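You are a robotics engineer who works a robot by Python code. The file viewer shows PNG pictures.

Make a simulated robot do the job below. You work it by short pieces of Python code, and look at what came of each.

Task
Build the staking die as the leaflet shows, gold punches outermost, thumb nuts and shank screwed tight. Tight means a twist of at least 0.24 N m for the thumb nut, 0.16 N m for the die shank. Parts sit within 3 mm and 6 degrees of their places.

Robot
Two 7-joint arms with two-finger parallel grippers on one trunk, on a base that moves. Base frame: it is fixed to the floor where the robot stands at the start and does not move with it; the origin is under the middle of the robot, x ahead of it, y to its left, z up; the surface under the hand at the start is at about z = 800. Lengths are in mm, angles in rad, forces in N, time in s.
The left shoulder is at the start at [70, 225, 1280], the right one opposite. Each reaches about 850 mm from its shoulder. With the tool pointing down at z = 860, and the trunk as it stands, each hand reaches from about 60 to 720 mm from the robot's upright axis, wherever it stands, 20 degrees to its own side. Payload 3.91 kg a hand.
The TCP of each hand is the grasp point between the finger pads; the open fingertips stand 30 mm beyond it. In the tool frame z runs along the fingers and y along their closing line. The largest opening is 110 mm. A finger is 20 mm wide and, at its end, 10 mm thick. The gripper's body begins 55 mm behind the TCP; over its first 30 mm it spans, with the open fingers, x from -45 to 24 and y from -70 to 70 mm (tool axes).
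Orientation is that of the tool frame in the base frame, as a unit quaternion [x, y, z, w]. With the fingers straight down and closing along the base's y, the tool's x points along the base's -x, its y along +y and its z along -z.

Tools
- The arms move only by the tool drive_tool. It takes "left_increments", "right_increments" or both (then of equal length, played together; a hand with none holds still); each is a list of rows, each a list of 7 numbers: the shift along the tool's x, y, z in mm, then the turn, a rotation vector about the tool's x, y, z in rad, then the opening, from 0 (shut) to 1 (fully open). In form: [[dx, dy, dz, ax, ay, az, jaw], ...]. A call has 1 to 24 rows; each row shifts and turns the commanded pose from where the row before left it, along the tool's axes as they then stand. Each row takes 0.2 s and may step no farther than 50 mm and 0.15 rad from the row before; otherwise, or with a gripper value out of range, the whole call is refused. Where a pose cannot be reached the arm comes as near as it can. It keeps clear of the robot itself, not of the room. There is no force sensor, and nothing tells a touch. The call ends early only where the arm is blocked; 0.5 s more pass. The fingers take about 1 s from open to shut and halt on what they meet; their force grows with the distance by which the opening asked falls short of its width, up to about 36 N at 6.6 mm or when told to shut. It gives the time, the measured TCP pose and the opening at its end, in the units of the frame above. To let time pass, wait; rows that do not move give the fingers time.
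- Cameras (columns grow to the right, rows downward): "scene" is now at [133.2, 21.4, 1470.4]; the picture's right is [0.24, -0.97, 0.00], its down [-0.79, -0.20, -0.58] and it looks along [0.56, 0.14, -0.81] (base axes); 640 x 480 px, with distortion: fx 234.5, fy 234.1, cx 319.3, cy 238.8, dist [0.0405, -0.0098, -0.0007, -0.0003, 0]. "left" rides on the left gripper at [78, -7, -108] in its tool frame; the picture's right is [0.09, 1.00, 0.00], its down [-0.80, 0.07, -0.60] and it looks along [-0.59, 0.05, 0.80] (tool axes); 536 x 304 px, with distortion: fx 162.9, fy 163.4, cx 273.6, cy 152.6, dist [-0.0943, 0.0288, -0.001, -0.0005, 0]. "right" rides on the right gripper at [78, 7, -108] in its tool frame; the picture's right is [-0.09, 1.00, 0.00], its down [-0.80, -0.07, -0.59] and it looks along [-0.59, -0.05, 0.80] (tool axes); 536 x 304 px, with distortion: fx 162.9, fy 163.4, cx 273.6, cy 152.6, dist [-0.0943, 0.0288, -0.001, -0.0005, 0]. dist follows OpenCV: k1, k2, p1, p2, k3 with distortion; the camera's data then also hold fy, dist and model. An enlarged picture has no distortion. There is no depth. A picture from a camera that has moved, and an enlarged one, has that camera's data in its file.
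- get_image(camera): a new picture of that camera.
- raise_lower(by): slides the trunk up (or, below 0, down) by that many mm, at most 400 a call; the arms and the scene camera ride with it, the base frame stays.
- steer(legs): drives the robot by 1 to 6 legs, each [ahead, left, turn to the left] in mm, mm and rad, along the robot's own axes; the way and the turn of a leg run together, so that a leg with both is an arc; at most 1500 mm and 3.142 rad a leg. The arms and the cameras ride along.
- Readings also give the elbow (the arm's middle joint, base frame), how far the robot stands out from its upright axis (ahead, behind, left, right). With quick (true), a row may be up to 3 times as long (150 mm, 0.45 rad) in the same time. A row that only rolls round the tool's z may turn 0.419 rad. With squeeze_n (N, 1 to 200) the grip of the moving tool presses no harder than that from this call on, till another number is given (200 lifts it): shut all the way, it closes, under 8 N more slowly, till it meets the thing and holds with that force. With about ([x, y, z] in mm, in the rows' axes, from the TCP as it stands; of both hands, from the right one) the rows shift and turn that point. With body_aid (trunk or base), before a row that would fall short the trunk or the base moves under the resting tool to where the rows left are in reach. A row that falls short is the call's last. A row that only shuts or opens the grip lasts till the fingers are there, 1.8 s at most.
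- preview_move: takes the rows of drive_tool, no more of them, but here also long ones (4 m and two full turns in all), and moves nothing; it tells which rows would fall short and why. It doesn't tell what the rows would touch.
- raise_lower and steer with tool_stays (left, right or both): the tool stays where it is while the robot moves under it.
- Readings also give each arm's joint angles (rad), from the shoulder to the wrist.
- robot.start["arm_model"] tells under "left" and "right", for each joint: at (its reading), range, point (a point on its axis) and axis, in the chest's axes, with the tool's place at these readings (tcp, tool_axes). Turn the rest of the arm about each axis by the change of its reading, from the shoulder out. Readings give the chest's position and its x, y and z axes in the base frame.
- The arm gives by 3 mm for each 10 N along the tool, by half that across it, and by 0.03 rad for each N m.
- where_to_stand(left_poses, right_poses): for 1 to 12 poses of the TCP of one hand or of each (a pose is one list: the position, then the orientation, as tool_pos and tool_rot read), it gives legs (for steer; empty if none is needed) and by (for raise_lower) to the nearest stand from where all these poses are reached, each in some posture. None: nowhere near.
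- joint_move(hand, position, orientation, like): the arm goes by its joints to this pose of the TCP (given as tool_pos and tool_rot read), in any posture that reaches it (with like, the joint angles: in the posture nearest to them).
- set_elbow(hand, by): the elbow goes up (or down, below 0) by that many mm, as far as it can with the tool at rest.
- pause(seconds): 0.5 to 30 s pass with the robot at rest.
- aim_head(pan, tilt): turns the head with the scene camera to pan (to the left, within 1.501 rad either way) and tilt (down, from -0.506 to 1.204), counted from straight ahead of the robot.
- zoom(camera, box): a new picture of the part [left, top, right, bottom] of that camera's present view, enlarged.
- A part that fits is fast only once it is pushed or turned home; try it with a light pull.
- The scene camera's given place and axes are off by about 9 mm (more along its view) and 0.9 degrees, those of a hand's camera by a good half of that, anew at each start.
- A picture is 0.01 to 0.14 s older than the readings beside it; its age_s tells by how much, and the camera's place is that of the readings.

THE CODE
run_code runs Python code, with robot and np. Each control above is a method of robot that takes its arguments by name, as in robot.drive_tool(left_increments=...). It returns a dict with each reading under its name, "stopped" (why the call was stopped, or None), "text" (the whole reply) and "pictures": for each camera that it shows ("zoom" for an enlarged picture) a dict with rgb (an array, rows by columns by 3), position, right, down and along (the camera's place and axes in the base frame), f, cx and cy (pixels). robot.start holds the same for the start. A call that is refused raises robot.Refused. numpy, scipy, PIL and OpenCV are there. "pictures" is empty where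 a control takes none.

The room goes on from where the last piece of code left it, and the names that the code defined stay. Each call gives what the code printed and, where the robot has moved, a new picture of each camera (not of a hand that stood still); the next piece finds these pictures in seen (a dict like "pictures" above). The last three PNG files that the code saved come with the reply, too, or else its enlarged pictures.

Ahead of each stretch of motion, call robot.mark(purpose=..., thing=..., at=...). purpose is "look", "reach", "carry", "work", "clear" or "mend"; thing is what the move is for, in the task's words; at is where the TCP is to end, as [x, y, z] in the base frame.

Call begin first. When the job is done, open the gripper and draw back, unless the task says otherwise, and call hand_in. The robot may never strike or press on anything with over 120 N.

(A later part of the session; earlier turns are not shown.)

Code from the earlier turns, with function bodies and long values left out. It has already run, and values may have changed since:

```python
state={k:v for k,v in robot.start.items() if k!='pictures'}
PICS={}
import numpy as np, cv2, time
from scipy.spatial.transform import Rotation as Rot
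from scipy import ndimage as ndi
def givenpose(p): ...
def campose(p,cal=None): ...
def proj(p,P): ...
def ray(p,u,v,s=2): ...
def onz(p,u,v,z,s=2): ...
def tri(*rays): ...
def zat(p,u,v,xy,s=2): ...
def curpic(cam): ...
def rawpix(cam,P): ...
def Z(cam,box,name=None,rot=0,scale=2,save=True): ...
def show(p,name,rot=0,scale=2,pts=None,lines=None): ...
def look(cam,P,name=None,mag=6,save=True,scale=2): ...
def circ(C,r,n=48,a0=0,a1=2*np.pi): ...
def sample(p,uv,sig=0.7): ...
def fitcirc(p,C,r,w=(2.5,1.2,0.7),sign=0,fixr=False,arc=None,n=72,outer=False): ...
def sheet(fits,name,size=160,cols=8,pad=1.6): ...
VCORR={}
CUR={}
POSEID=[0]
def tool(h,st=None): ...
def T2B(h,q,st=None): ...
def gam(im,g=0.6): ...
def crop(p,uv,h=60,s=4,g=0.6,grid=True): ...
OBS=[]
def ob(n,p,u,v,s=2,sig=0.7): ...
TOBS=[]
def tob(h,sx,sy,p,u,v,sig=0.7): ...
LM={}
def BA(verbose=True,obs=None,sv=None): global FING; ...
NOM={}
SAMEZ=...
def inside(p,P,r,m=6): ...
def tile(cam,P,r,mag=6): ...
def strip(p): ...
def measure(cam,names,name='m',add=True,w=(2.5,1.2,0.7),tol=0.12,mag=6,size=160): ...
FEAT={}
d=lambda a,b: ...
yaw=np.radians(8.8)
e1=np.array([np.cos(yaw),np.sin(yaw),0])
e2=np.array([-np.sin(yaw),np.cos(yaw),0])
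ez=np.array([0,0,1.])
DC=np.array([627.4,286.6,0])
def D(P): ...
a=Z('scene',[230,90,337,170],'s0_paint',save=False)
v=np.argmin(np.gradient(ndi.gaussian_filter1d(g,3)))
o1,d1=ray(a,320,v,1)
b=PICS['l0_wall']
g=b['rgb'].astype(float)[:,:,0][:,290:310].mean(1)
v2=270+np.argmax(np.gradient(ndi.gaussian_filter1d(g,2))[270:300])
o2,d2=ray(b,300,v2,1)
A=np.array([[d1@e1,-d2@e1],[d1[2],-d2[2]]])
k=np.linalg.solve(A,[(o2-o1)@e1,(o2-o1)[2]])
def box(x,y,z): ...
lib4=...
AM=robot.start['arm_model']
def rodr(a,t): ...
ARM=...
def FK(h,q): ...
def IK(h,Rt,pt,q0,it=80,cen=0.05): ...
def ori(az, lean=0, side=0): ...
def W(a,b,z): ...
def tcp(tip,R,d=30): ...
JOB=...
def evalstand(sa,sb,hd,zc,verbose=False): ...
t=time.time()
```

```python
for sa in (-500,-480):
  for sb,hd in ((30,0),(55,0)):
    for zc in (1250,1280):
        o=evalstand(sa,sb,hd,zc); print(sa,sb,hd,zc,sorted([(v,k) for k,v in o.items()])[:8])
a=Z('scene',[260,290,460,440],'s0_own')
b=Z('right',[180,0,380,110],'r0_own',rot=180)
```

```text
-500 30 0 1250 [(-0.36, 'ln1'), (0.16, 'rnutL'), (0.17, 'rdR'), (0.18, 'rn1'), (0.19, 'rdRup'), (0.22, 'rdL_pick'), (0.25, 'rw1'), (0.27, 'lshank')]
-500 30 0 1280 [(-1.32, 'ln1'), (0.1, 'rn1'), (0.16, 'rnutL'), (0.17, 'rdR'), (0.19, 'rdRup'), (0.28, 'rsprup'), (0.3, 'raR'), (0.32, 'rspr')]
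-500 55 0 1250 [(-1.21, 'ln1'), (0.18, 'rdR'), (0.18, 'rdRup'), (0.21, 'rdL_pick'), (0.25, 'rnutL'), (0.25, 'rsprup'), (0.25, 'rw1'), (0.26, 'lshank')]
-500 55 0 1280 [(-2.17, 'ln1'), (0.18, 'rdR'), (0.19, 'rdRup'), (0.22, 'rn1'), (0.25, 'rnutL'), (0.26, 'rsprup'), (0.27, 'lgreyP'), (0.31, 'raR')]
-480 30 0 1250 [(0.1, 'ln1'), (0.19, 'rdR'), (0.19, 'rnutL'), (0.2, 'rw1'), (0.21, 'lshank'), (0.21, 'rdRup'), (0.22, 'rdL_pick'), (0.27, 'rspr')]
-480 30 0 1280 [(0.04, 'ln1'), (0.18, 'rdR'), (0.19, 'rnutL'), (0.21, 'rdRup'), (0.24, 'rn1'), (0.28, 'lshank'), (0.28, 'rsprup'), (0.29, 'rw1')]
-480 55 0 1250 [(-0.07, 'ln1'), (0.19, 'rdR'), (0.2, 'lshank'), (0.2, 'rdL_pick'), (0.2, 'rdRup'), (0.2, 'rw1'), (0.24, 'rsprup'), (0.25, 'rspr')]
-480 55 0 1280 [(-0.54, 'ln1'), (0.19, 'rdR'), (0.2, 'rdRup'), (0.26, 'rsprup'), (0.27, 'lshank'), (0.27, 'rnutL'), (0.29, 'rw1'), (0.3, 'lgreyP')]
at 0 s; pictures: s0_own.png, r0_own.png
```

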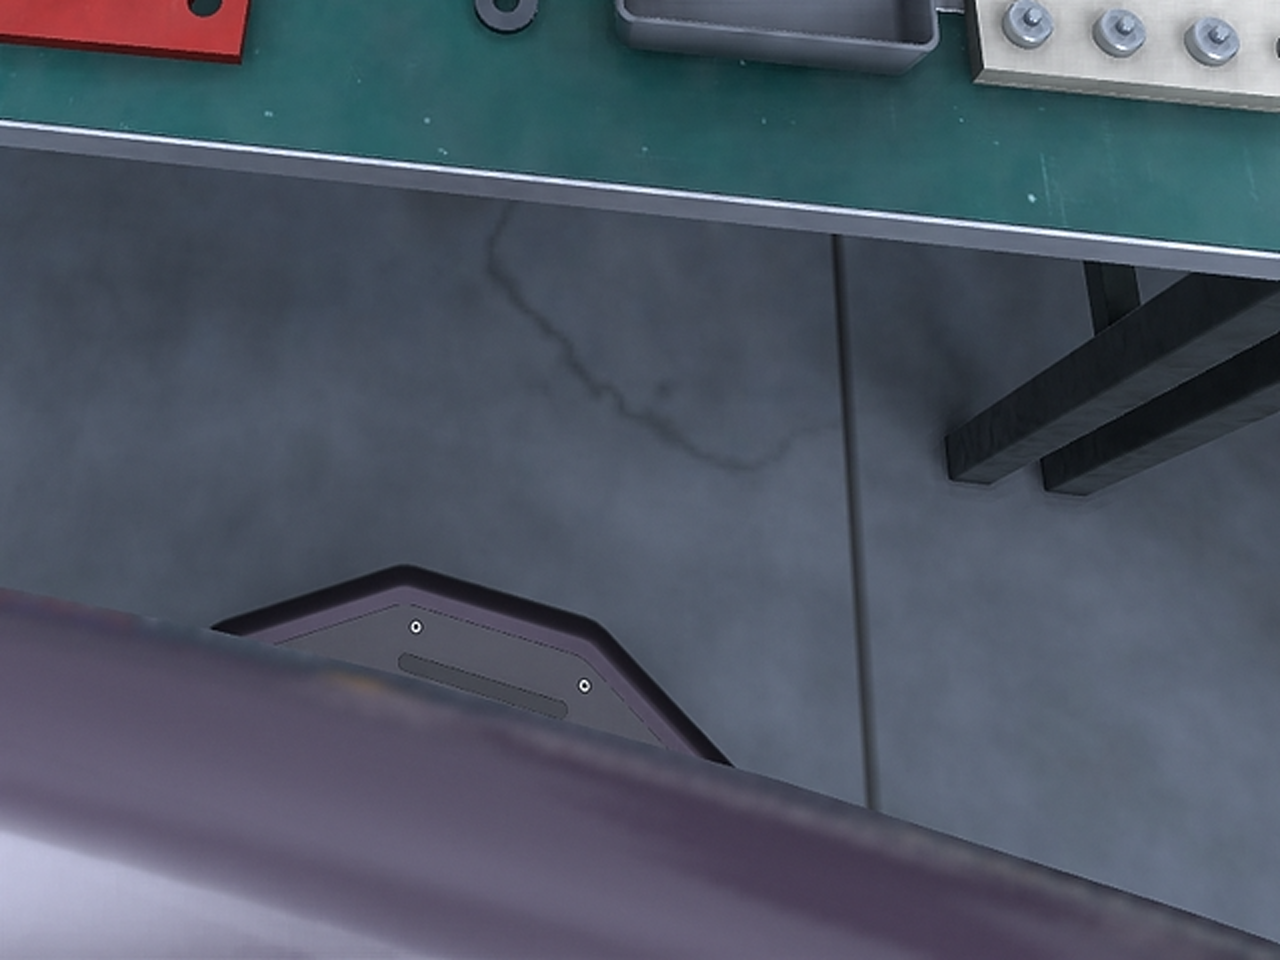

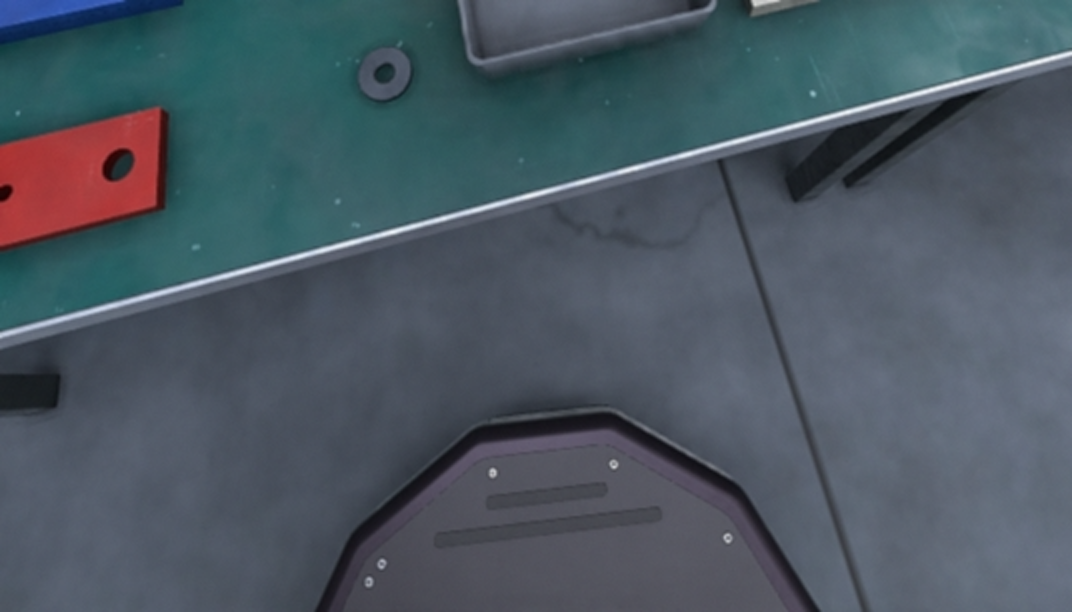

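```python
LOG=[]
def upd(r,quiet=False):
    global state
    state={k:v for k,v in r.items() if k!='pictures'}
    POSEID[0]+=1; CUR.clear(); LOG.append((POSEID[0],state))
    if not quiet:
        print('t',r.get('clock'),'stopped',r['stopped'])
    return r
print('leg foot',D(onz('r0_own',1071-55,611-390,0)))
tgt=W(-495,45,0)[:2]; th=yaw
V=np.array([[np.sin(th),-(1-np.cos(th))],[1-np.cos(th),np.sin(th)]])/th
al_=np.linalg.solve(V,tgt); print(tgt,al_)
robot.mark(purpose='reach',thing='dowel pins and die base',at=[float(x) for x in W(-121,6,1156)])
r=upd(robot.steer(legs=[[float(al_[0]),float(al_[1]),float(th)]])); print(r['text'])
r=upd(robot.aim_head(pan=-0.12,tilt=1.1)); print(r['text'])
```

```text
leg foot [-236.52  372.3     0.  ]
[131.34 255.34] [150.69 244.75]
t 2.6 stopped None
clock: 2.6
left_tool_pos: [525.2, 698.4, 1057.8]
left_tool_rot: [-0.076, 0.997, -0.002, -0.001]
left_gripper_width: 110.2
left_joint angles: [-0.586, 2.222, 0.37, 1.84, -1.114, 0.426, 2.251]
left_elbow: [247.7, 738.1, 1425.0]
right_tool_pos: [508.3, 274.4, 1156.8]
right_tool_rot: [-0.076, 0.997, -0.002, -0.001]
right_gripper_width: 109.9
right_joint angles: [2.454, 0.349, -1.991, 2.068, -1.087, 0.679, -3.002]
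right_elbow: [433.8, -13.4, 1497.0]
trunk travel left (down, up): [-775.0, 165.0]
robot x, y, heading: [133.0, 254.7, 0.147]
stands out: [509.0, 265.0, 542.0, 376.0]
chest position: [135.7, 259.0, 1280.6]
chest axes: [[0.9884, 0.152, -0.0039], [-0.152, 0.9884, -0.0021], [0.0036, 0.0027, 1.0]]
head pan, tilt: [0.244, 0.949]
t 3.8 stopped None
clock: 3.8
left_tool_pos: [525.3, 697.9, 1058.2]
left_tool_rot: [-0.076, 0.997, -0.001, -0.001]
left_gripper_width: 110.2
left_joint angles: [-0.586, 2.222, 0.37, 1.838, -1.114, 0.426, 2.25]
left_elbow: [247.7, 738.1, 1425.0]
right_tool_pos: [508.2, 273.9, 1156.9]
right_tool_rot: [-0.075, 0.997, -0.003, -0.001]
right_gripper_width: 109.9
right_joint angles: [2.452, 0.347, -1.991, 2.066, -1.087, 0.679, -3.002]
right_elbow: [433.8, -13.4, 1497.0]
trunk travel left (down, up): [-775.0, 165.0]
robot x, y, heading: [133.0, 254.6, 0.147]
stands out: [509.0, 265.0, 541.0, 376.0]
chest position: [137.0, 256.5, 1280.9]
chest axes: [[0.9884, 0.1518, -0.0037], [-0.1518, 0.9884, -0.0015], [0.0034, 0.002, 1.0]]
head pan, tilt: [-0.12, 1.098]
at 4 s; pictures: scene, right, left
```

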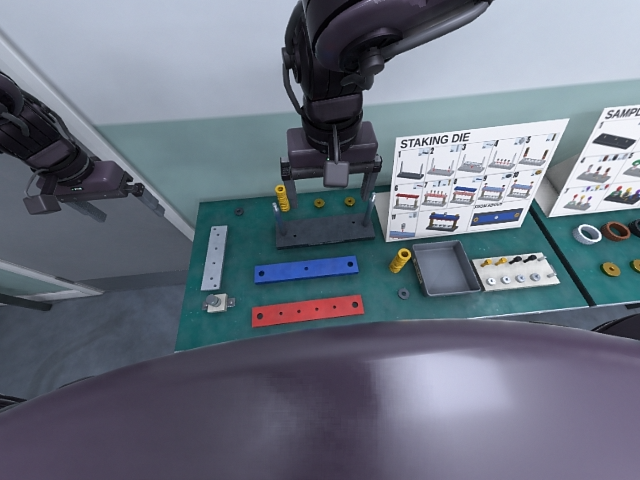

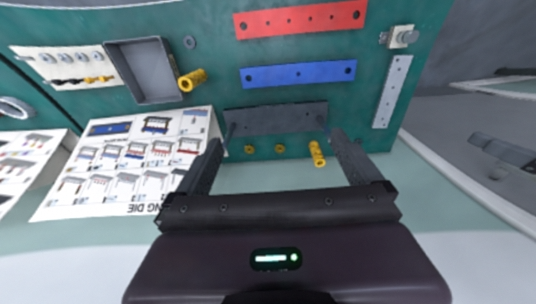

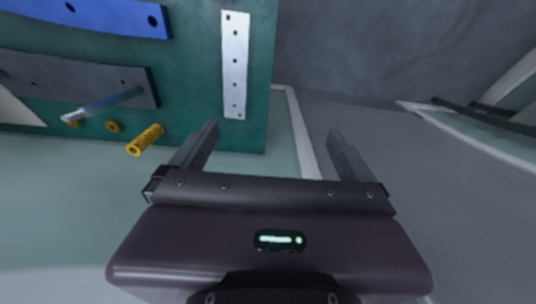

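```python
a=Z('scene',[385,130,492,210],'s2_leaf1')
b=Z('scene',[462,118,569,198],'s2_leaf2')
c=Z('scene',[385,180,535,250],'s2_leaf3')
```

```text
at 4 s; pictures: s2_leaf1.png, s2_leaf2.png, s2_leaf3.png
```

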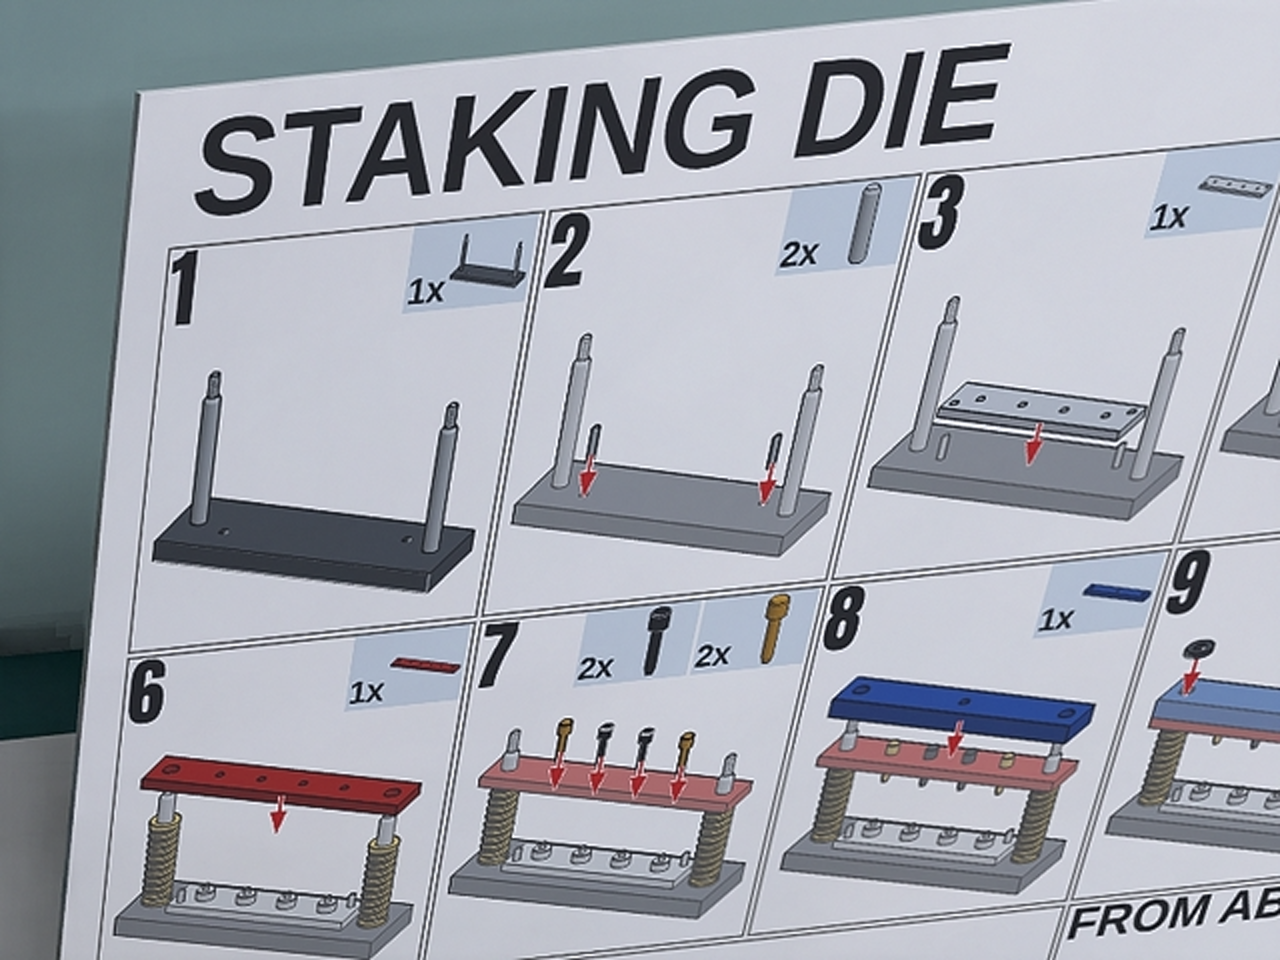

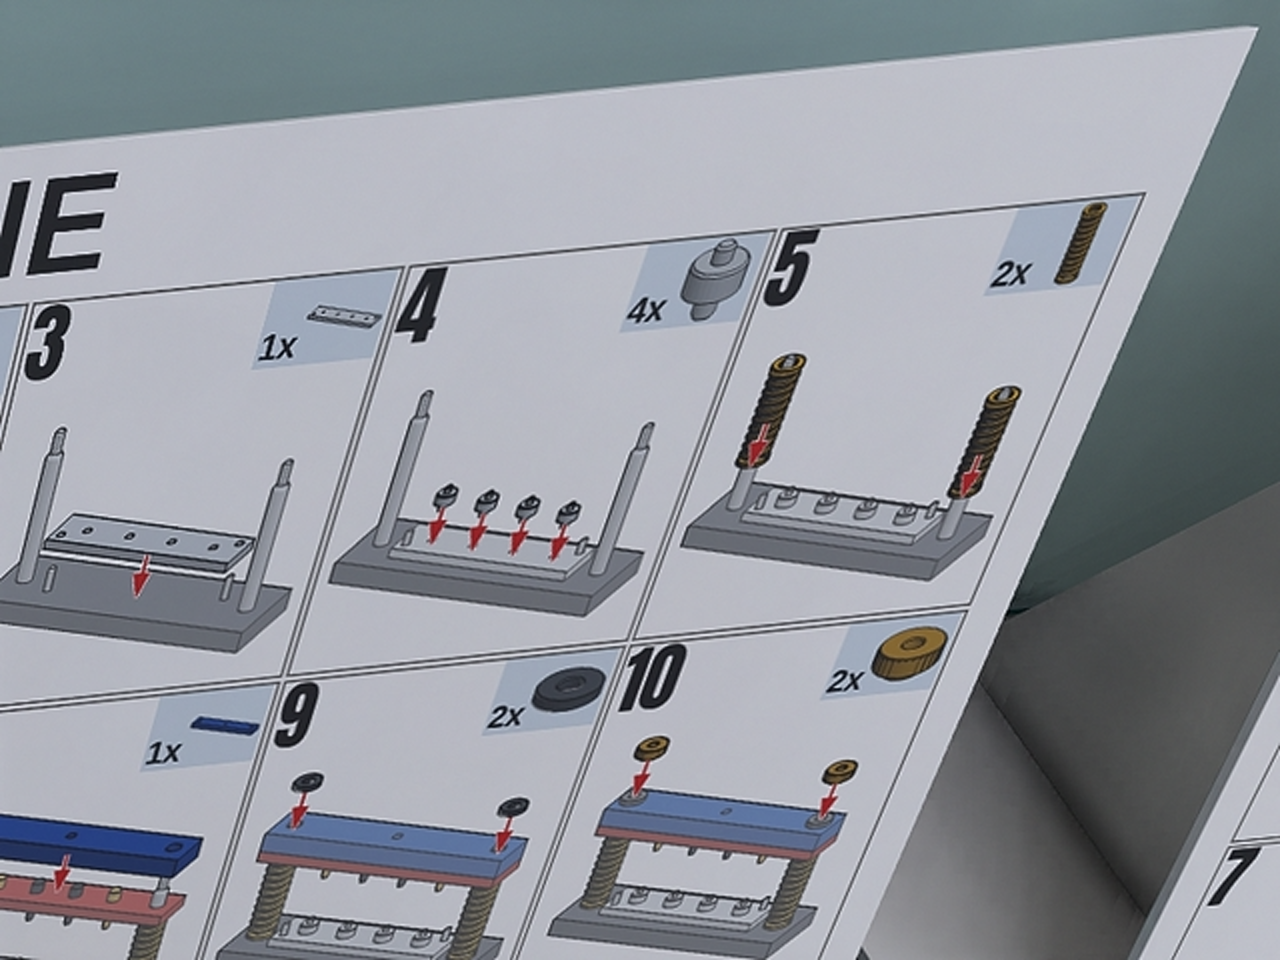

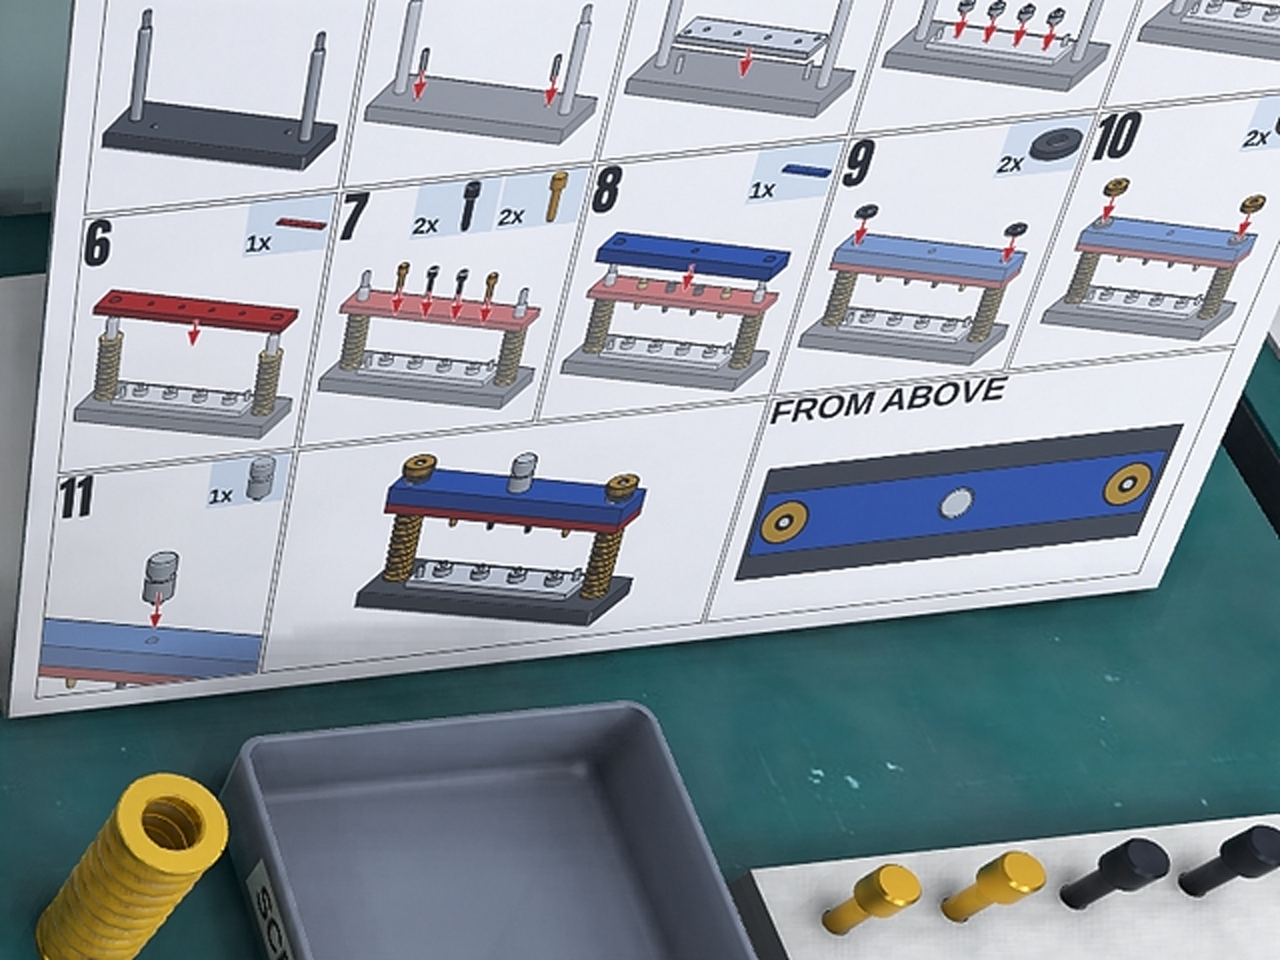

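```python
import io,contextlib
def quiet(f,*a,**k):
    with contextlib.redirect_stdout(io.StringIO()): return f(*a,**k)
LM['spr2']=W(112.5,121.8,896.8); FEAT['spr2']=dict(r=8.65,outer=True); FEAT['spr1']['r']=8.65
LM['gd2']=LM['g1']+LM['g4']-LM['gd']; LM['gd2'][2]=LM['gd'][2]; FEAT['gd2']=dict(FEAT['gd']); SAMEZ[0].append('gd2')
FEAT.pop('w1')
al=list(FEAT)
F=measure('scene',al,'m1',w=(3.5,1.5,0.7)); F=measure('left',al,'m2',w=(3.5,1.5,0.7)); F=measure('right',al,'m3',w=(3.5,1.5,0.7))
```

```text
s holeL   [599.57 376.79 820.14] d [-0.4  -0.46] r 4.34 med 0.09 
s holeR   [654.55 195.3  819.5 ] d [ 0.75 -0.8 ] r 4.33 med 0.06 
s g1      [602.1  621.79 807.51] d [-0.49 -1.12] r 4.24 med 0.07 
s g2      [554.35 616.17 807.51] d [-0.45 -1.06] r 4.23 med 0.07 
s g3      [506.64 610.6  807.54] d [-0.39 -0.95] r 4.22 med 0.07 
s g4      [458.92 604.92 807.54] d [-0.33 -0.96] r 4.25 med 0.07 
s gd      [438.58 589.5  807.48] d [-0.23 -0.82] r 4.24 med 0.04 
s r1      [368.66 393.33 809.36] d [-0.3  -0.52] r 4.23 med 0.05 
s r2      [376.13 345.95 809.36] d [-0.28 -0.47] r 4.23 med 0.04 
s r3      [383.57 298.6  809.36] d [-0.26 -0.43] r 4.23 med 0.05 
s r4      [391.   251.24 809.36] d [-0.25 -0.36] r 4.20 med 0.05 
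s redL    [359.98 448.58 809.35] d [-0.26 -0.6 ] r 8.28 med 0.04 
s redR    [399.73 195.97 809.34] d [-0.23 -0.35] r 8.27 med 0.05 
s blueL   [474.83 460.59 819.66] d [-0.35 -0.52] r 8.45 med 0.05 
s blueR   [512.26 207.61 819.61] d [-0.31 -0.38] r 8.44 med 0.06 
s blueC   [493.46 334.1  819.64] d [-0.52 -0.57] r 5.49 med 0.05 
s spr1    [514.54  75.65 896.83] d [-0.   -0.64] r 9.26 med 0.10 BAD
s spr2    [718.3  423.12 896.8 ] d [-1.64 -1.06] r 8.71 med 0.08 
s gd2     [622.5  637.24 807.48] d [-0.53 -1.25] r 4.22 med 0.06 
l holeL   [600.68 376.82 820.14] d [ 0.71 -0.42] r 4.25 med 0.08 
l holeR   [655.22 194.75 819.5 ] d [ 1.42 -1.35] r 4.14 med 0.13 
l g1      [603.39 621.12 807.51] d [ 0.8  -1.79] r 4.14 med 0.03 
l g2      [555.54 615.66 807.51] d [ 0.74 -1.57] r 4.16 med 0.02 
l g3      [507.77 610.06 807.54] d [ 0.74 -1.49] r 4.17 med 0.02 
l g4      [460.04 604.74 807.54] d [ 0.79 -1.14] r 4.21 med 0.02 
l gd      [439.65 589.31 807.48] d [ 0.83 -1.  ] r 4.21 med 0.02 
l blueL   [475.93 460.45 819.66] d [ 0.75 -0.66] r 8.48 med 0.07 
l blueC   [494.57 334.08 819.64] d [ 0.6  -0.59] r 5.57 med 0.14 
l spr2    [719.32 421.94 896.8 ] d [-0.62 -2.23] r 8.72 med 0.15 
l gd2     [623.87 636.56 807.48] d [ 0.84 -1.93] r 4.15 med 0.04 
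r holeL   [601.22 377.06 820.14] d [ 1.25 -0.19] r 4.26 med 0.06 
r holeR   [655.79 195.02 819.5 ] d [ 1.99 -1.08] r 4.25 med 0.06 
r g1      [604.04 623.01 807.51] d [1.44 0.1 ] r 4.14 med 0.07 
r g2      [556.26 617.45 807.51] d [1.47 0.21] r 4.19 med 0.07 
r g3      [508.45 611.89 807.54] d [1.42 0.34] r 4.18 med 0.08 
r g4      [460.6  606.41 807.54] d [1.35 0.53] r 4.21 med 0.06 
r gd      [440.05 590.89 807.48] d [1.23 0.57] r 4.21 med 0.07 
r r1      [369.75 394.31 809.36] d [0.79 0.46] r 4.19 med 0.02 
r r2      [377.15 346.72 809.36] d [0.73 0.3 ] r 4.18 med 0.02 
r r3      [384.56 299.17 809.36] d [0.73 0.14] r 4.19 med 0.03 
r r4      [391.94 251.64 809.36] d [0.68 0.04] r 4.20 med 0.02 
r redL    [361.13 449.88 809.35] d [0.89 0.7 ] r 8.26 med 0.03 
r redR    [400.51 196.27 809.34] d [ 0.56 -0.05] r 8.25 med 0.03 
r blueL   [476.35 461.33 819.66] d [1.17 0.22] r 8.41 med 0.05 
r blueR   [513.28 207.64 819.61] d [ 0.72 -0.35] r 8.41 med 0.05 
r blueC   [494.86 334.47 819.64] d [ 0.89 -0.2 ] r 5.51 med 0.03 
r spr1    [515.07  75.11 896.83] d [ 0.54 -1.18] r 9.17 med 0.12 BAD
r spr2    [720.69 423.62 896.8 ] d [ 0.75 -0.56] r 8.67 med 0.08 
r gd2     [624.46 638.46 807.48] d [ 1.43 -0.02] r 4.13 med 0.07
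at 4 s; pictures: m1.png, m2.png, m3.png
```

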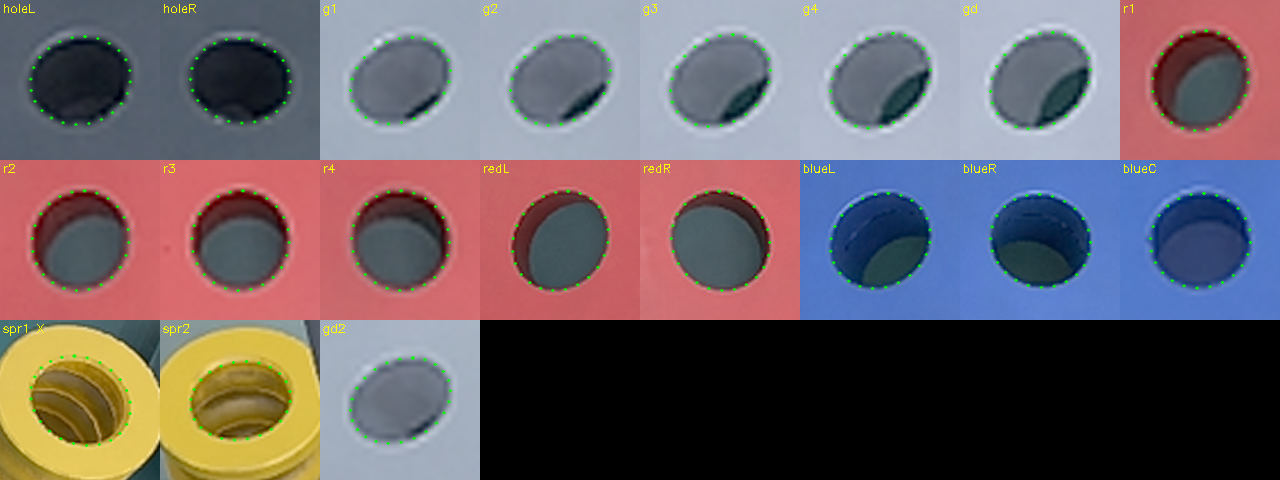

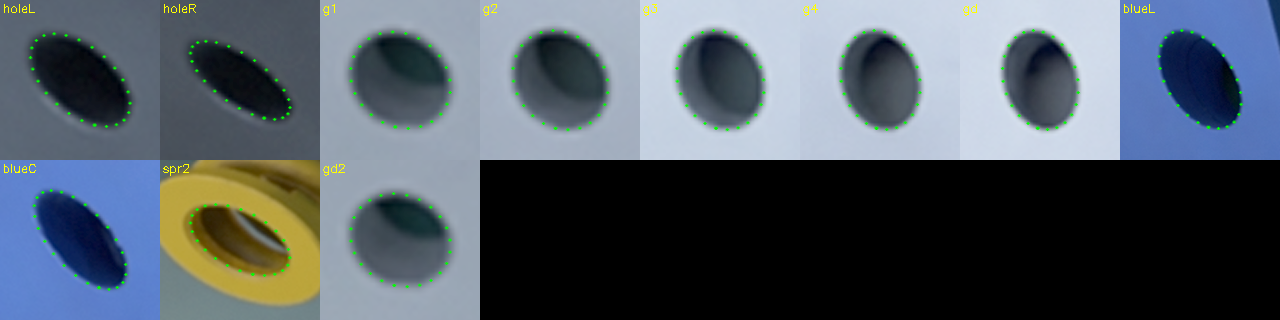

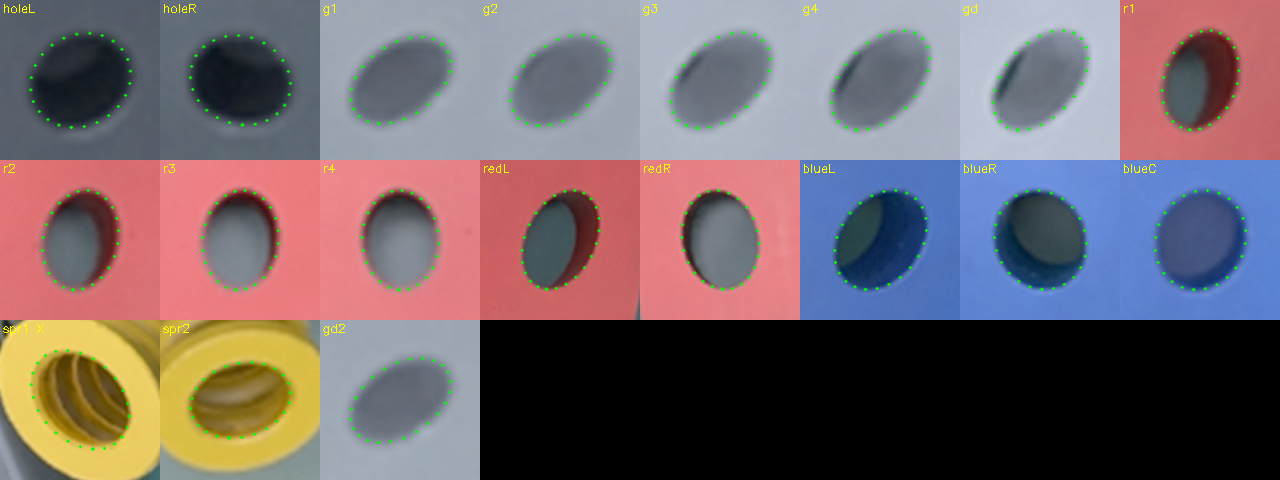

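```python
OBS[:]=[o for o in OBS if not(o['n'].startswith('spr') and o['p']['view'][0]=='left')]
VS=dict(t=0.3,r=0.0015)
BA(2)
for n in ['holeL','holeR','g1','gd','gd2','r1','blueC','spr1','spr2']: print(n,LM[n],D(LM[n]),BA.sd.get(n))
CT={'left':{}, 'right':{}}
def camintool(verbose=False):
    for o in OBS+TOBS:
        p=o['p']; h=p['cam']
        if h!='scene' and p['view'] not in CT[h]:
            R,t=givenpose(p); Rt,tt=tool(h,p['state']); CT[h][p['view']]=(Rt.T@R,Rt.T@(t-tt))
    for h in CT:
        Rm=Rot.from_matrix([v[0] for v in CT[h].values()]).mean(); tm=np.mean([v[1] for v in CT[h].values()],0)
        if verbose:
            for k,v in CT[h].items(): print(k,v[1],(Rot.from_matrix(v[0])*Rm.inv()).as_rotvec()*1000)
        NOM[h]=(Rm.as_matrix(),tm)
camintool(True)
a=look('scene',LM['a3']+[20,0,0],'s2_rack'); b=look('right',LM['a3']+[20,0,0],'r2_rack',mag=6)
```

```text
cost 35.0 n 132 FING [ 9.63  0.24 30.01]
scene [-6.07 -2.41  4.14] [ 0.79 -1.34  0.06] sd [0.5  0.59 0.61] [0.09 0.07 0.07]
left [-2.17 -0.01 -6.3 ] [-0.27  0.04 -0.56] sd [0.21 0.34 0.53] [0.1  0.06 0.05]
right [-3.99 -6.03 -6.77] [0.4  0.17 0.32] sd [0.21 0.31 0.53] [0.08 0.06 0.05]
('left', 0) [0.11 0.08 0.25] [ 0.91 -1.05 -0.99] rms 0.26 20
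('left', 2) [-0.12  0.14 -0.08] [0.61 0.66 0.44] rms 0.07 10
('right', 0) [-0.05  0.1   0.36] [0.1  0.38 0.65] rms 0.28 32
('right', 2) [-0.24  0.   -0.48] [-0.57  0.93  1.31] rms 0.16 18
('scene', 0) [-0.03  0.   -0.15] [ 0.09  0.07 -0.08] rms 0.37 34
('scene', 2) [ 0.05 -0.01  0.14] [ 0.04 -0.12  0.15] rms 0.09 18
outl []
holeL [599.68 376.66 820.22] [-13.62  93.25 820.22] [0.46 0.25 0.62]
holeR [653.95 195.12 820.18] [ 12.24 -94.47 820.18] [0.52 0.26 0.64]
g1 [601.94 621.26 808.47] [ 26.04 334.61 808.47] [0.5  0.35 0.62]
gd [438.67 589.41 808.39] [-140.18  328.12  808.39] [0.43 0.32 0.62]
gd2 [622.3  636.62 808.46] [ 48.51 346.68 808.46] [0.53 0.37 0.62]
r1 [368.67 393.54 810.07] [-239.32  145.26  810.07] [0.4  0.24 0.61]
blueC [493.49 334.12 820.24] [-125.07   67.44  820.24] [0.43 0.22 0.61]
spr1 [514.    76.04 897.08] [-144.28 -190.73  897.08] [0.81 0.28 1.2 ]
spr2 [717.82 422.62 897.81] [110.17 120.59 897.81] [1.31 0.6  1.62]
('left', 0) [  77.73   -5.26 -107.93] [-0.67 -0.18  0.53]
('left', 2) [  77.09   -5.92 -109.32] [ 0.67  0.18 -0.53]
('right', 0) [  78.3    8.3 -107.9] [3.17 0.11 0.76]
('right', 2) [  78.78    6.49 -108.35] [-3.17 -0.11 -0.76]
at 4 s; pictures: s2_rack.png, r2_rack.png
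```

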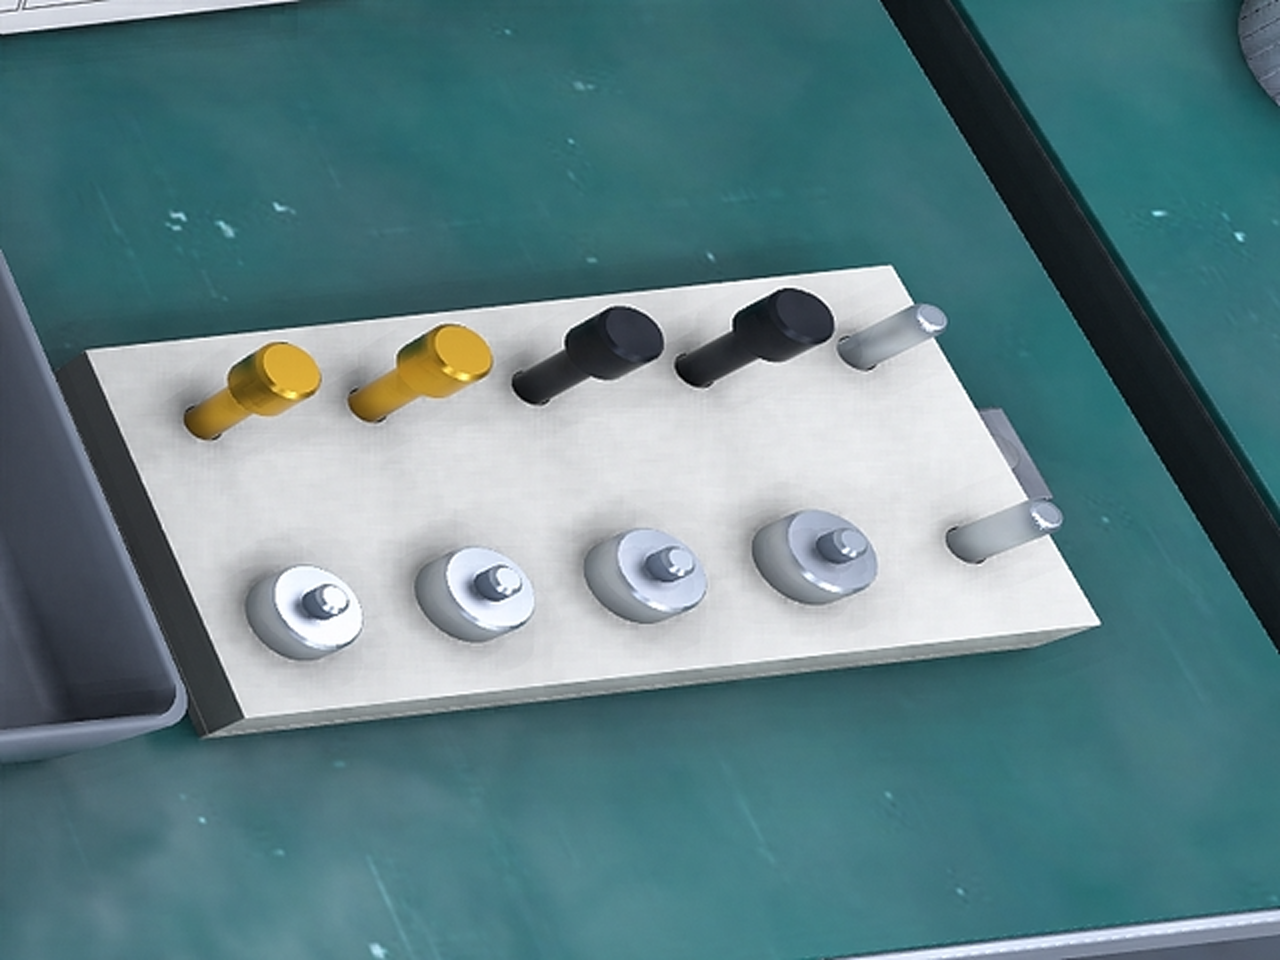

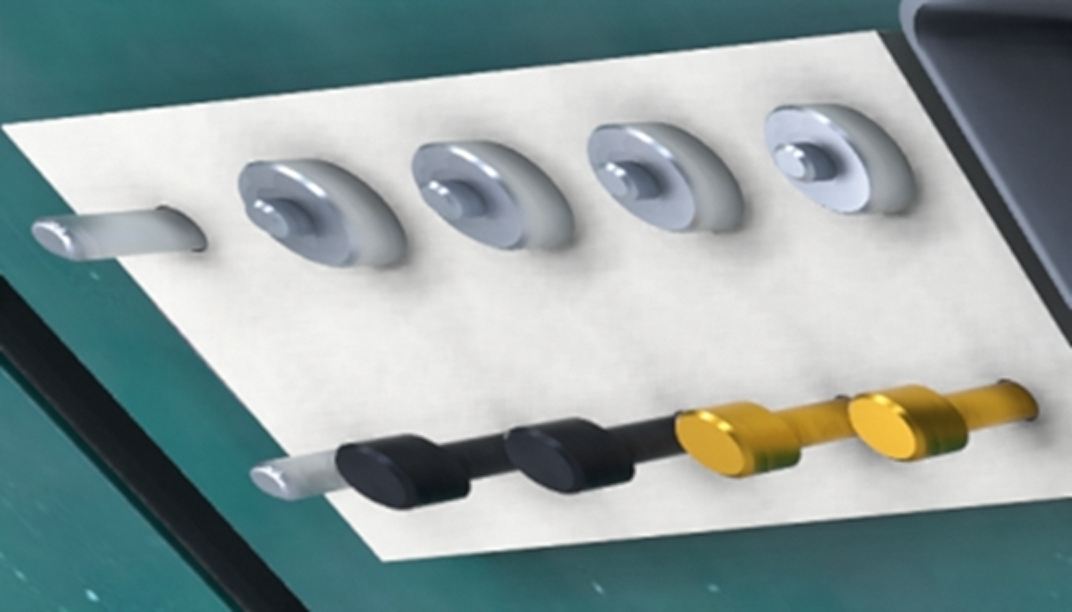

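```python
for n,(u,v) in dict(c2=(893,265),c3=(1100,624),c4=(244,719),p1=(292,370),p2=(465,352),p3=(635,334),p4=(805,316),d1=(932,318),d2=(1047,515),a1=(332,600),a2=(505,581),a3=(677,563),a4=(849,545)).items(): ob(n,'s2_rack',u,v)
for n,(u,v) in dict(c2=(384,562),c3=(1,125),c4=(876,31),p1=(882,426),p2=(709,442),p3=(539,459),p4=(370,476),d1=(268,480),d2=(52,239),a1=(793,161),a2=(616,179),a3=(440,198),a4=(265,216)).items(): ob(n,'r2_rack',u,v,sig=1.0)
ob('p3','s0_rack',603,250)
SAMEZ.append(['p1','p2','p3','p4'])
BA(2,sv=dict(t=0.3,r=0.0015))
BA(2,sv=dict(t=0.05,r=0.0001))
for n in ['holeL','holeR','c2','c3','c4','p1','p2','p3','p4','d1','d2','a1','a2','a3','a4']: print(n,LM[n],D(LM[n]),BA.sd.get(n))
```

```text
cost 43.7 n 159 FING [ 9.63  0.27 30.  ]
scene [-6.11 -2.52  4.34] [ 0.77 -1.35  0.04] sd [0.44 0.58 0.59] [0.08 0.07 0.07]
left [-1.78 -0.58 -6.02] [-0.26  0.04 -0.55] sd [0.21 0.33 0.53] [0.1  0.06 0.05]
right [-3.63 -6.   -6.59] [0.4  0.17 0.27] sd [0.2  0.3  0.53] [0.08 0.06 0.05]
('left', 0) [0.21 0.02 0.39] [ 0.43 -1.6  -0.65] rms 0.25 20
('left', 2) [-0.03  0.14 -0.02] [0.41 0.12 0.87] rms 0.07 10
('right', 0) [-0.09 -0.11  0.33] [0.21 0.62 0.34] rms 0.44 32
('right', 2) [-0.31  0.09 -0.51] [-0.87  1.13  1.  ] rms 0.26 31
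('scene', 0) [-0.06 -0.01 -0.06] [ 0.02  0.04 -0.11] rms 0.35 35
('scene', 2) [0.08 0.   0.05] [ 0.11 -0.1   0.17] rms 0.2 31
outl []
cost 98.6 n 159 FING [ 9.7   0.39 29.91]
scene [-5.99 -3.    3.68] [ 0.71 -1.39  0.16] sd [0.24 0.42 0.44] [0.04 0.02 0.02]
left [-1.63 -0.64 -7.25] [-0.43  0.06 -0.42] sd [0.12 0.24 0.44] [0.05 0.02 0.02]
right [-3.83 -5.41 -6.97] [0.6  0.21 0.35] sd [0.09 0.21 0.44] [0.04 0.02 0.01]
('left', 0) [ 0.04 -0.03  0.04] [-0.04 -0.06 -0.09] rms 0.92 20
('left', 2) [-0.02  0.05 -0.01] [0.05 0.04 0.1 ] rms 0.27 10
('right', 0) [0.01 0.03 0.07] [ 0.17 -0.08 -0.04] rms 0.52 32
('right', 2) [-0.03 -0.06 -0.09] [-0.2   0.08  0.03] rms 0.4 31
('scene', 0) [-0.02 -0.   -0.04] [-0.01  0.1  -0.04] rms 0.37 35
('scene', 2) [0.02 0.   0.04] [-0.   -0.1   0.04] rms 0.24 31
outl [('redL', ('right', 2), [-1.3, 0.2]), ('tip', ('left', 0), [-3.0, -2.7]), ('tip', ('left', 0), [-3.1, -2.0])]
holeL [599.15 377.1  820.45] [-14.08  93.75 820.45] [0.26 0.13 0.48]
holeR [653.02 195.49 820.38] [ 11.38 -93.96 820.38] [0.3  0.17 0.49]
c2 [ 568.14 -337.21  815.36] [-154.   -607.4   815.36] [0.45 0.41 0.59]
c3 [ 479.24 -349.77  815.37] [-243.78 -606.22  815.37] [0.39 0.39 0.59]
c4 [ 450.47 -152.47  815.38] [-242.02 -406.83  815.38] [0.35 0.28 0.59]
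p1 [ 520.99 -162.03  849.76] [-173.79 -427.07  849.76] [0.37 0.28 0.56]
p2 [ 526.69 -201.64  849.76] [-174.22 -467.08  849.76] [0.38 0.32 0.57]
p3 [ 532.26 -240.97  849.73] [-174.73 -506.8   849.73] [0.39 0.34 0.57]
p4 [ 538.02 -280.29  849.73] [-175.05 -546.55  849.73] [0.4  0.37 0.57]
d1 [ 544.07 -320.24  837.16] [-175.18 -586.95  837.16] [0.42 0.41 0.62]
d2 [ 496.73 -327.23  837.15] [-223.04 -586.61  837.15] [0.39 0.39 0.62]
a1 [ 473.71 -168.9   831.01] [-221.57 -426.63  831.01] [0.35 0.27 0.55]
a2 [ 479.2  -208.09  831.  ] [-222.13 -466.2   831.  ] [0.36 0.28 0.55]
a3 [ 485.08 -247.58  831.  ] [-222.37 -506.12  831.  ] [0.37 0.3  0.55]
a4 [ 490.77 -287.24  830.98] [-222.81 -546.19  830.98] [0.38 0.33 0.55]
at 4 s; pictures: none, as the robot has not moved
```

```python
quiet(BA)
lib5=r'''
def prof(t,T,ra=3.0):
    ra=min(ra,T/2); t=np.clip(t,0,T); v=1/(T-ra)
    return np.where(t<ra,v*t*t/(2*ra),np.where(t>T-ra,1-v*(T-t)**2/(2*ra),v*(t-ra/2)))
def S(p=None,R=None,jaw=None,T=None,ov=0,v=42,w=0.125,at=None,ra=3.0,rv=None):
    return dict(p=p,R=R,jaw=jaw,T=T,ov=ov,v=v,w=w,at=at,ra=ra,rv=rv)
def traj(h,segs,N=None,off=30):
    # p is the fingertip centre (off mm beyond the TCP)
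    R0,p0=CMD[h]; tip0=p0+R0[:,2]*off; j0=JAW[h]
    Rc,pc,jc=R0,tip0,j0; t=0; items=[]; tend=0
    for s in segs:
        dp=np.zeros(3) if s['p'] is None else np.asarray(s['p'],float)-pc
        rv=np.zeros(3) if s['R'] is None else Rot.from_matrix(s['R']@Rc.T).as_rotvec()
        if s['rv'] is not None: rv=np.array(s['rv'],float)
        dj=0 if s['jaw'] is None else s['jaw']-jc
        T=s['T']
        if T is None:
            n=max(np.linalg.norm(dp)/s['v'],np.linalg.norm(rv)/s['w'],0.5); T=max(np.ceil(n+min(s['ra'],n)),2)
        st=(tend-s['ov']) if s['at'] is None else s['at']
        items.append((st,T,dp,rv,dj,s['ra'])); tend=max(tend,st+T)
        pc=pc+dp; Rc=Rot.from_rotvec(rv).as_matrix()@Rc; jc+=dj
    n=int(np.ceil(tend)) if N is None else N
    out=[]
    for k in range(1,n+1):
        p=tip0.copy(); R=R0; j=j0
        for st,T,dp,rv,dj,ra in items:
            a=float(prof(k-st,T,ra)); p=p+a*dp; R=Rot.from_rotvec(a*rv).as_matrix()@R; j+=dj*float(np.clip((k-st)/T,0,1))
        out.append((R,p-R[:,2]*off,j))
    return out
def rows(h,tr):
    R,p=CMD[h]; out=[]
    for Rn,pn,j in tr:
        out.append([float(x) for x in np.r_[R.T@(pn-p),Rot.from_matrix(R.T@Rn).as_rotvec(),np.clip(j/110,0,1)]]); R,p=Rn,pn
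    return out
def tipof(h): R,p=CMD[h]; return p+R[:,2]*30
def prev(h,segs,show=True):
    tr=traj(h,segs); rw=np.array(rows(h,tr))
    print(len(rw),'rows, max step',np.linalg.norm(rw[:,:3],axis=1).max().round(1),np.linalg.norm(rw[:,3:6],axis=1).max().round(3))
    if show: print(np.round([D(p+R[:,2]*30) for R,p,j in tr]).astype(int).tolist())
    print(robot.preview_move(**{h+'_increments':rw[:24].tolist()})['text'])
def go(h,segs,purpose=None,thing=None,h2=None,segs2=None,**kw):
    tr=traj(h,segs); args={}
    if h2:
        n=max(len(tr),len(traj(h2,segs2))); tr=traj(h,segs,n); tr2=traj(h2,segs2,n); args[h2+'_increments']=rows(h2,tr2)
    args[h+'_increments']=rows(h,tr)
    assert len(tr)<=24,len(tr)
    if purpose: robot.mark(purpose=purpose,thing=thing,at=[round(float(x),1) for x in tr[-1][1]])
    r=robot.drive_tool(**args,**kw); upd(r,True)
    CMD[h]=tr[-1][:2]; JAW[h]=tr[-1][2]
    if h2: CMD[h2]=tr2[-1][:2]; JAW[h2]=tr2[-1][2]
    for hh in (h,h2):
        if hh: report(hh)
    if r['stopped']: print('STOPPED',r['stopped']); print(r['text']); raise RuntimeError('stopped')
    return r
def report(h):
    R,p=tool(h); Rc,pc=CMD[h]
    print('#%d t=%.1f %s tip'%(POSEID[0],state['clock'],h),D(p+R[:,2]*30).round(1),'err',(D(p)-D(pc)).round(1),'rot',(Rot.from_matrix(R@Rc.T).as_rotvec()*1000).round(0),'w',state[h+'_gripper_width'],'q',np.array(state[h+'_joint angles']))
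def est(h):
    p=curpic(h); R,t=givenpose(p)
    if p['view'] not in CT[h]:
        Rt,tt=tool(h); CT[h][p['view']]=(Rt.T@R,Rt.T@(t-tt))
    e=VCORR.get(p['view'])
    if e is not None: t=t+e[:3]; R=Rot.from_rotvec(e[3:6]).as_matrix()@R
    Rt=R@NOM[h][0].T
    return Rt,t-Rt@NOM[h][1]
'''
open('lib5.py','w').write(lib5); exec(lib5)
CMD={h:est(h) for h in ('left','right')}; JAW={'left':110.,'right':110.}
Rd=ori(90,22)
segs=[S(R=Rd,T=16,jaw=30),S(p=[LM['d1'][0],LM['d1'][1],tipof('right')[2]],at=1,T=19),S(p=LM['d1']+[0,0,25],at=5,T=17,ra=4)]
prev('right',segs)
```

```text
22 rows, max step 42.4 0.124
[[-120, 5, 1127], [-121, -1, 1127], [-123, -19, 1127], [-125, -50, 1127], [-129, -87, 1127], [-132, -125, 1124], [-135, -162, 1116], [-139, -199, 1104], [-142, -236, 1086], [-145, -273, 1065], [-149, -310, 1045], [-152, -347, 1025], [-155, -384, 1004], [-159, -421, 984], [-162, -458, 964], [-165, -495, 943], [-169, -532, 923], [-171, -563, 903], [-173, -582, 885], [-174, -588, 872], [-174, -588, 865], [-174, -588, 862]]
right hand would fall short: row 11, 12, 13, 14, 15, 16, 17, 18, 19 (row 11: joint 3, 5 at its end (1 is at the shoulder); short by 20.0 mm and 0.052 rad; another posture of the arm reaches the last pose; with body_aid the robot looks for a place from which the rows are in reach)
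at 4 s; pictures: scene
```

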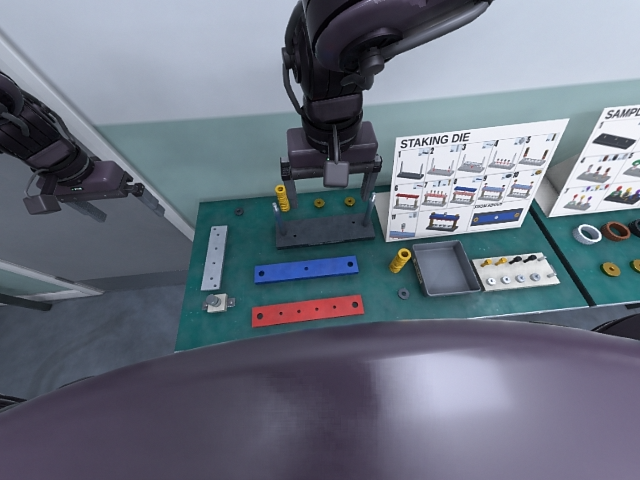

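```python
def chest():
    return np.array(state['chest axes']).T,np.array(state['chest position'])
def chk(h,segs,v=False):
    Rb,pb=chest(); q=np.array(state[h+'_joint angles']); out=[]
    for R,p,j in traj(h,segs):
        q,err,mg,P=IK(h,Rb.T@R,Rb.T@(p-pb),q,it=20); out.append(round(float(mg if err<2 else -err),2))
        if v: print(q)
    print(out,q)
chk('right',segs)
segs=[S(R=ori(90,0),T=15,jaw=30),S(R=Rd,at=14,T=8),S(p=[LM['d1'][0],LM['d1'][1],tipof('right')[2]],at=1,T=19),S(p=[LM['d1'][0],LM['d1'][1],930],at=1,T=13),S(p=LM['d1']+[0,0,25],at=13,T=9)]
chk('right',segs)
prev('right',segs)
```

```text
[0.07, 0.14, 0.2, 0.26, 0.27, 0.22, 0.17, 0.11, 0.04, 0.0, -23.54, -87.83, -125.34, -137.56, -95.4, -22.22, 0.04, -21.66, -37.53, -41.33, -40.12, -38.67] [ 0.59  1.64 -1.13  1.63 -1.03 -0.36 -3.  ]
[0.07, 0.14, 0.2, 0.26, 0.26, 0.22, 0.2, 0.16, 0.09, 0.04, 0.02, 0.04, 0.06, 0.08, 0.01, -23.31, -41.19, -48.71, -44.54, -31.97, -10.55, 0.14] [-0.58  1.95 -0.32  1.68 -0.72 -0.14 -2.87]
22 rows, max step 42.1 0.131
[[-120, 5, 1127], [-121, -1, 1123], [-123, -19, 1113], [-125, -50, 1097], [-129, -87, 1077], [-132, -125, 1058], [-135, -162, 1038], [-139, -199, 1018], [-142, -236, 999], [-145, -273, 979], [-149, -310, 959], [-152, -347, 943], [-155, -384, 933], [-159, -421, 928], [-162, -458, 922], [-165, -495, 913], [-169, -532, 902], [-171, -563, 890], [-173, -582, 879], [-174, -588, 870], [-174, -588, 864], [-174, -588, 862]]
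every row is in reach
at 4 s; pictures: scene
```

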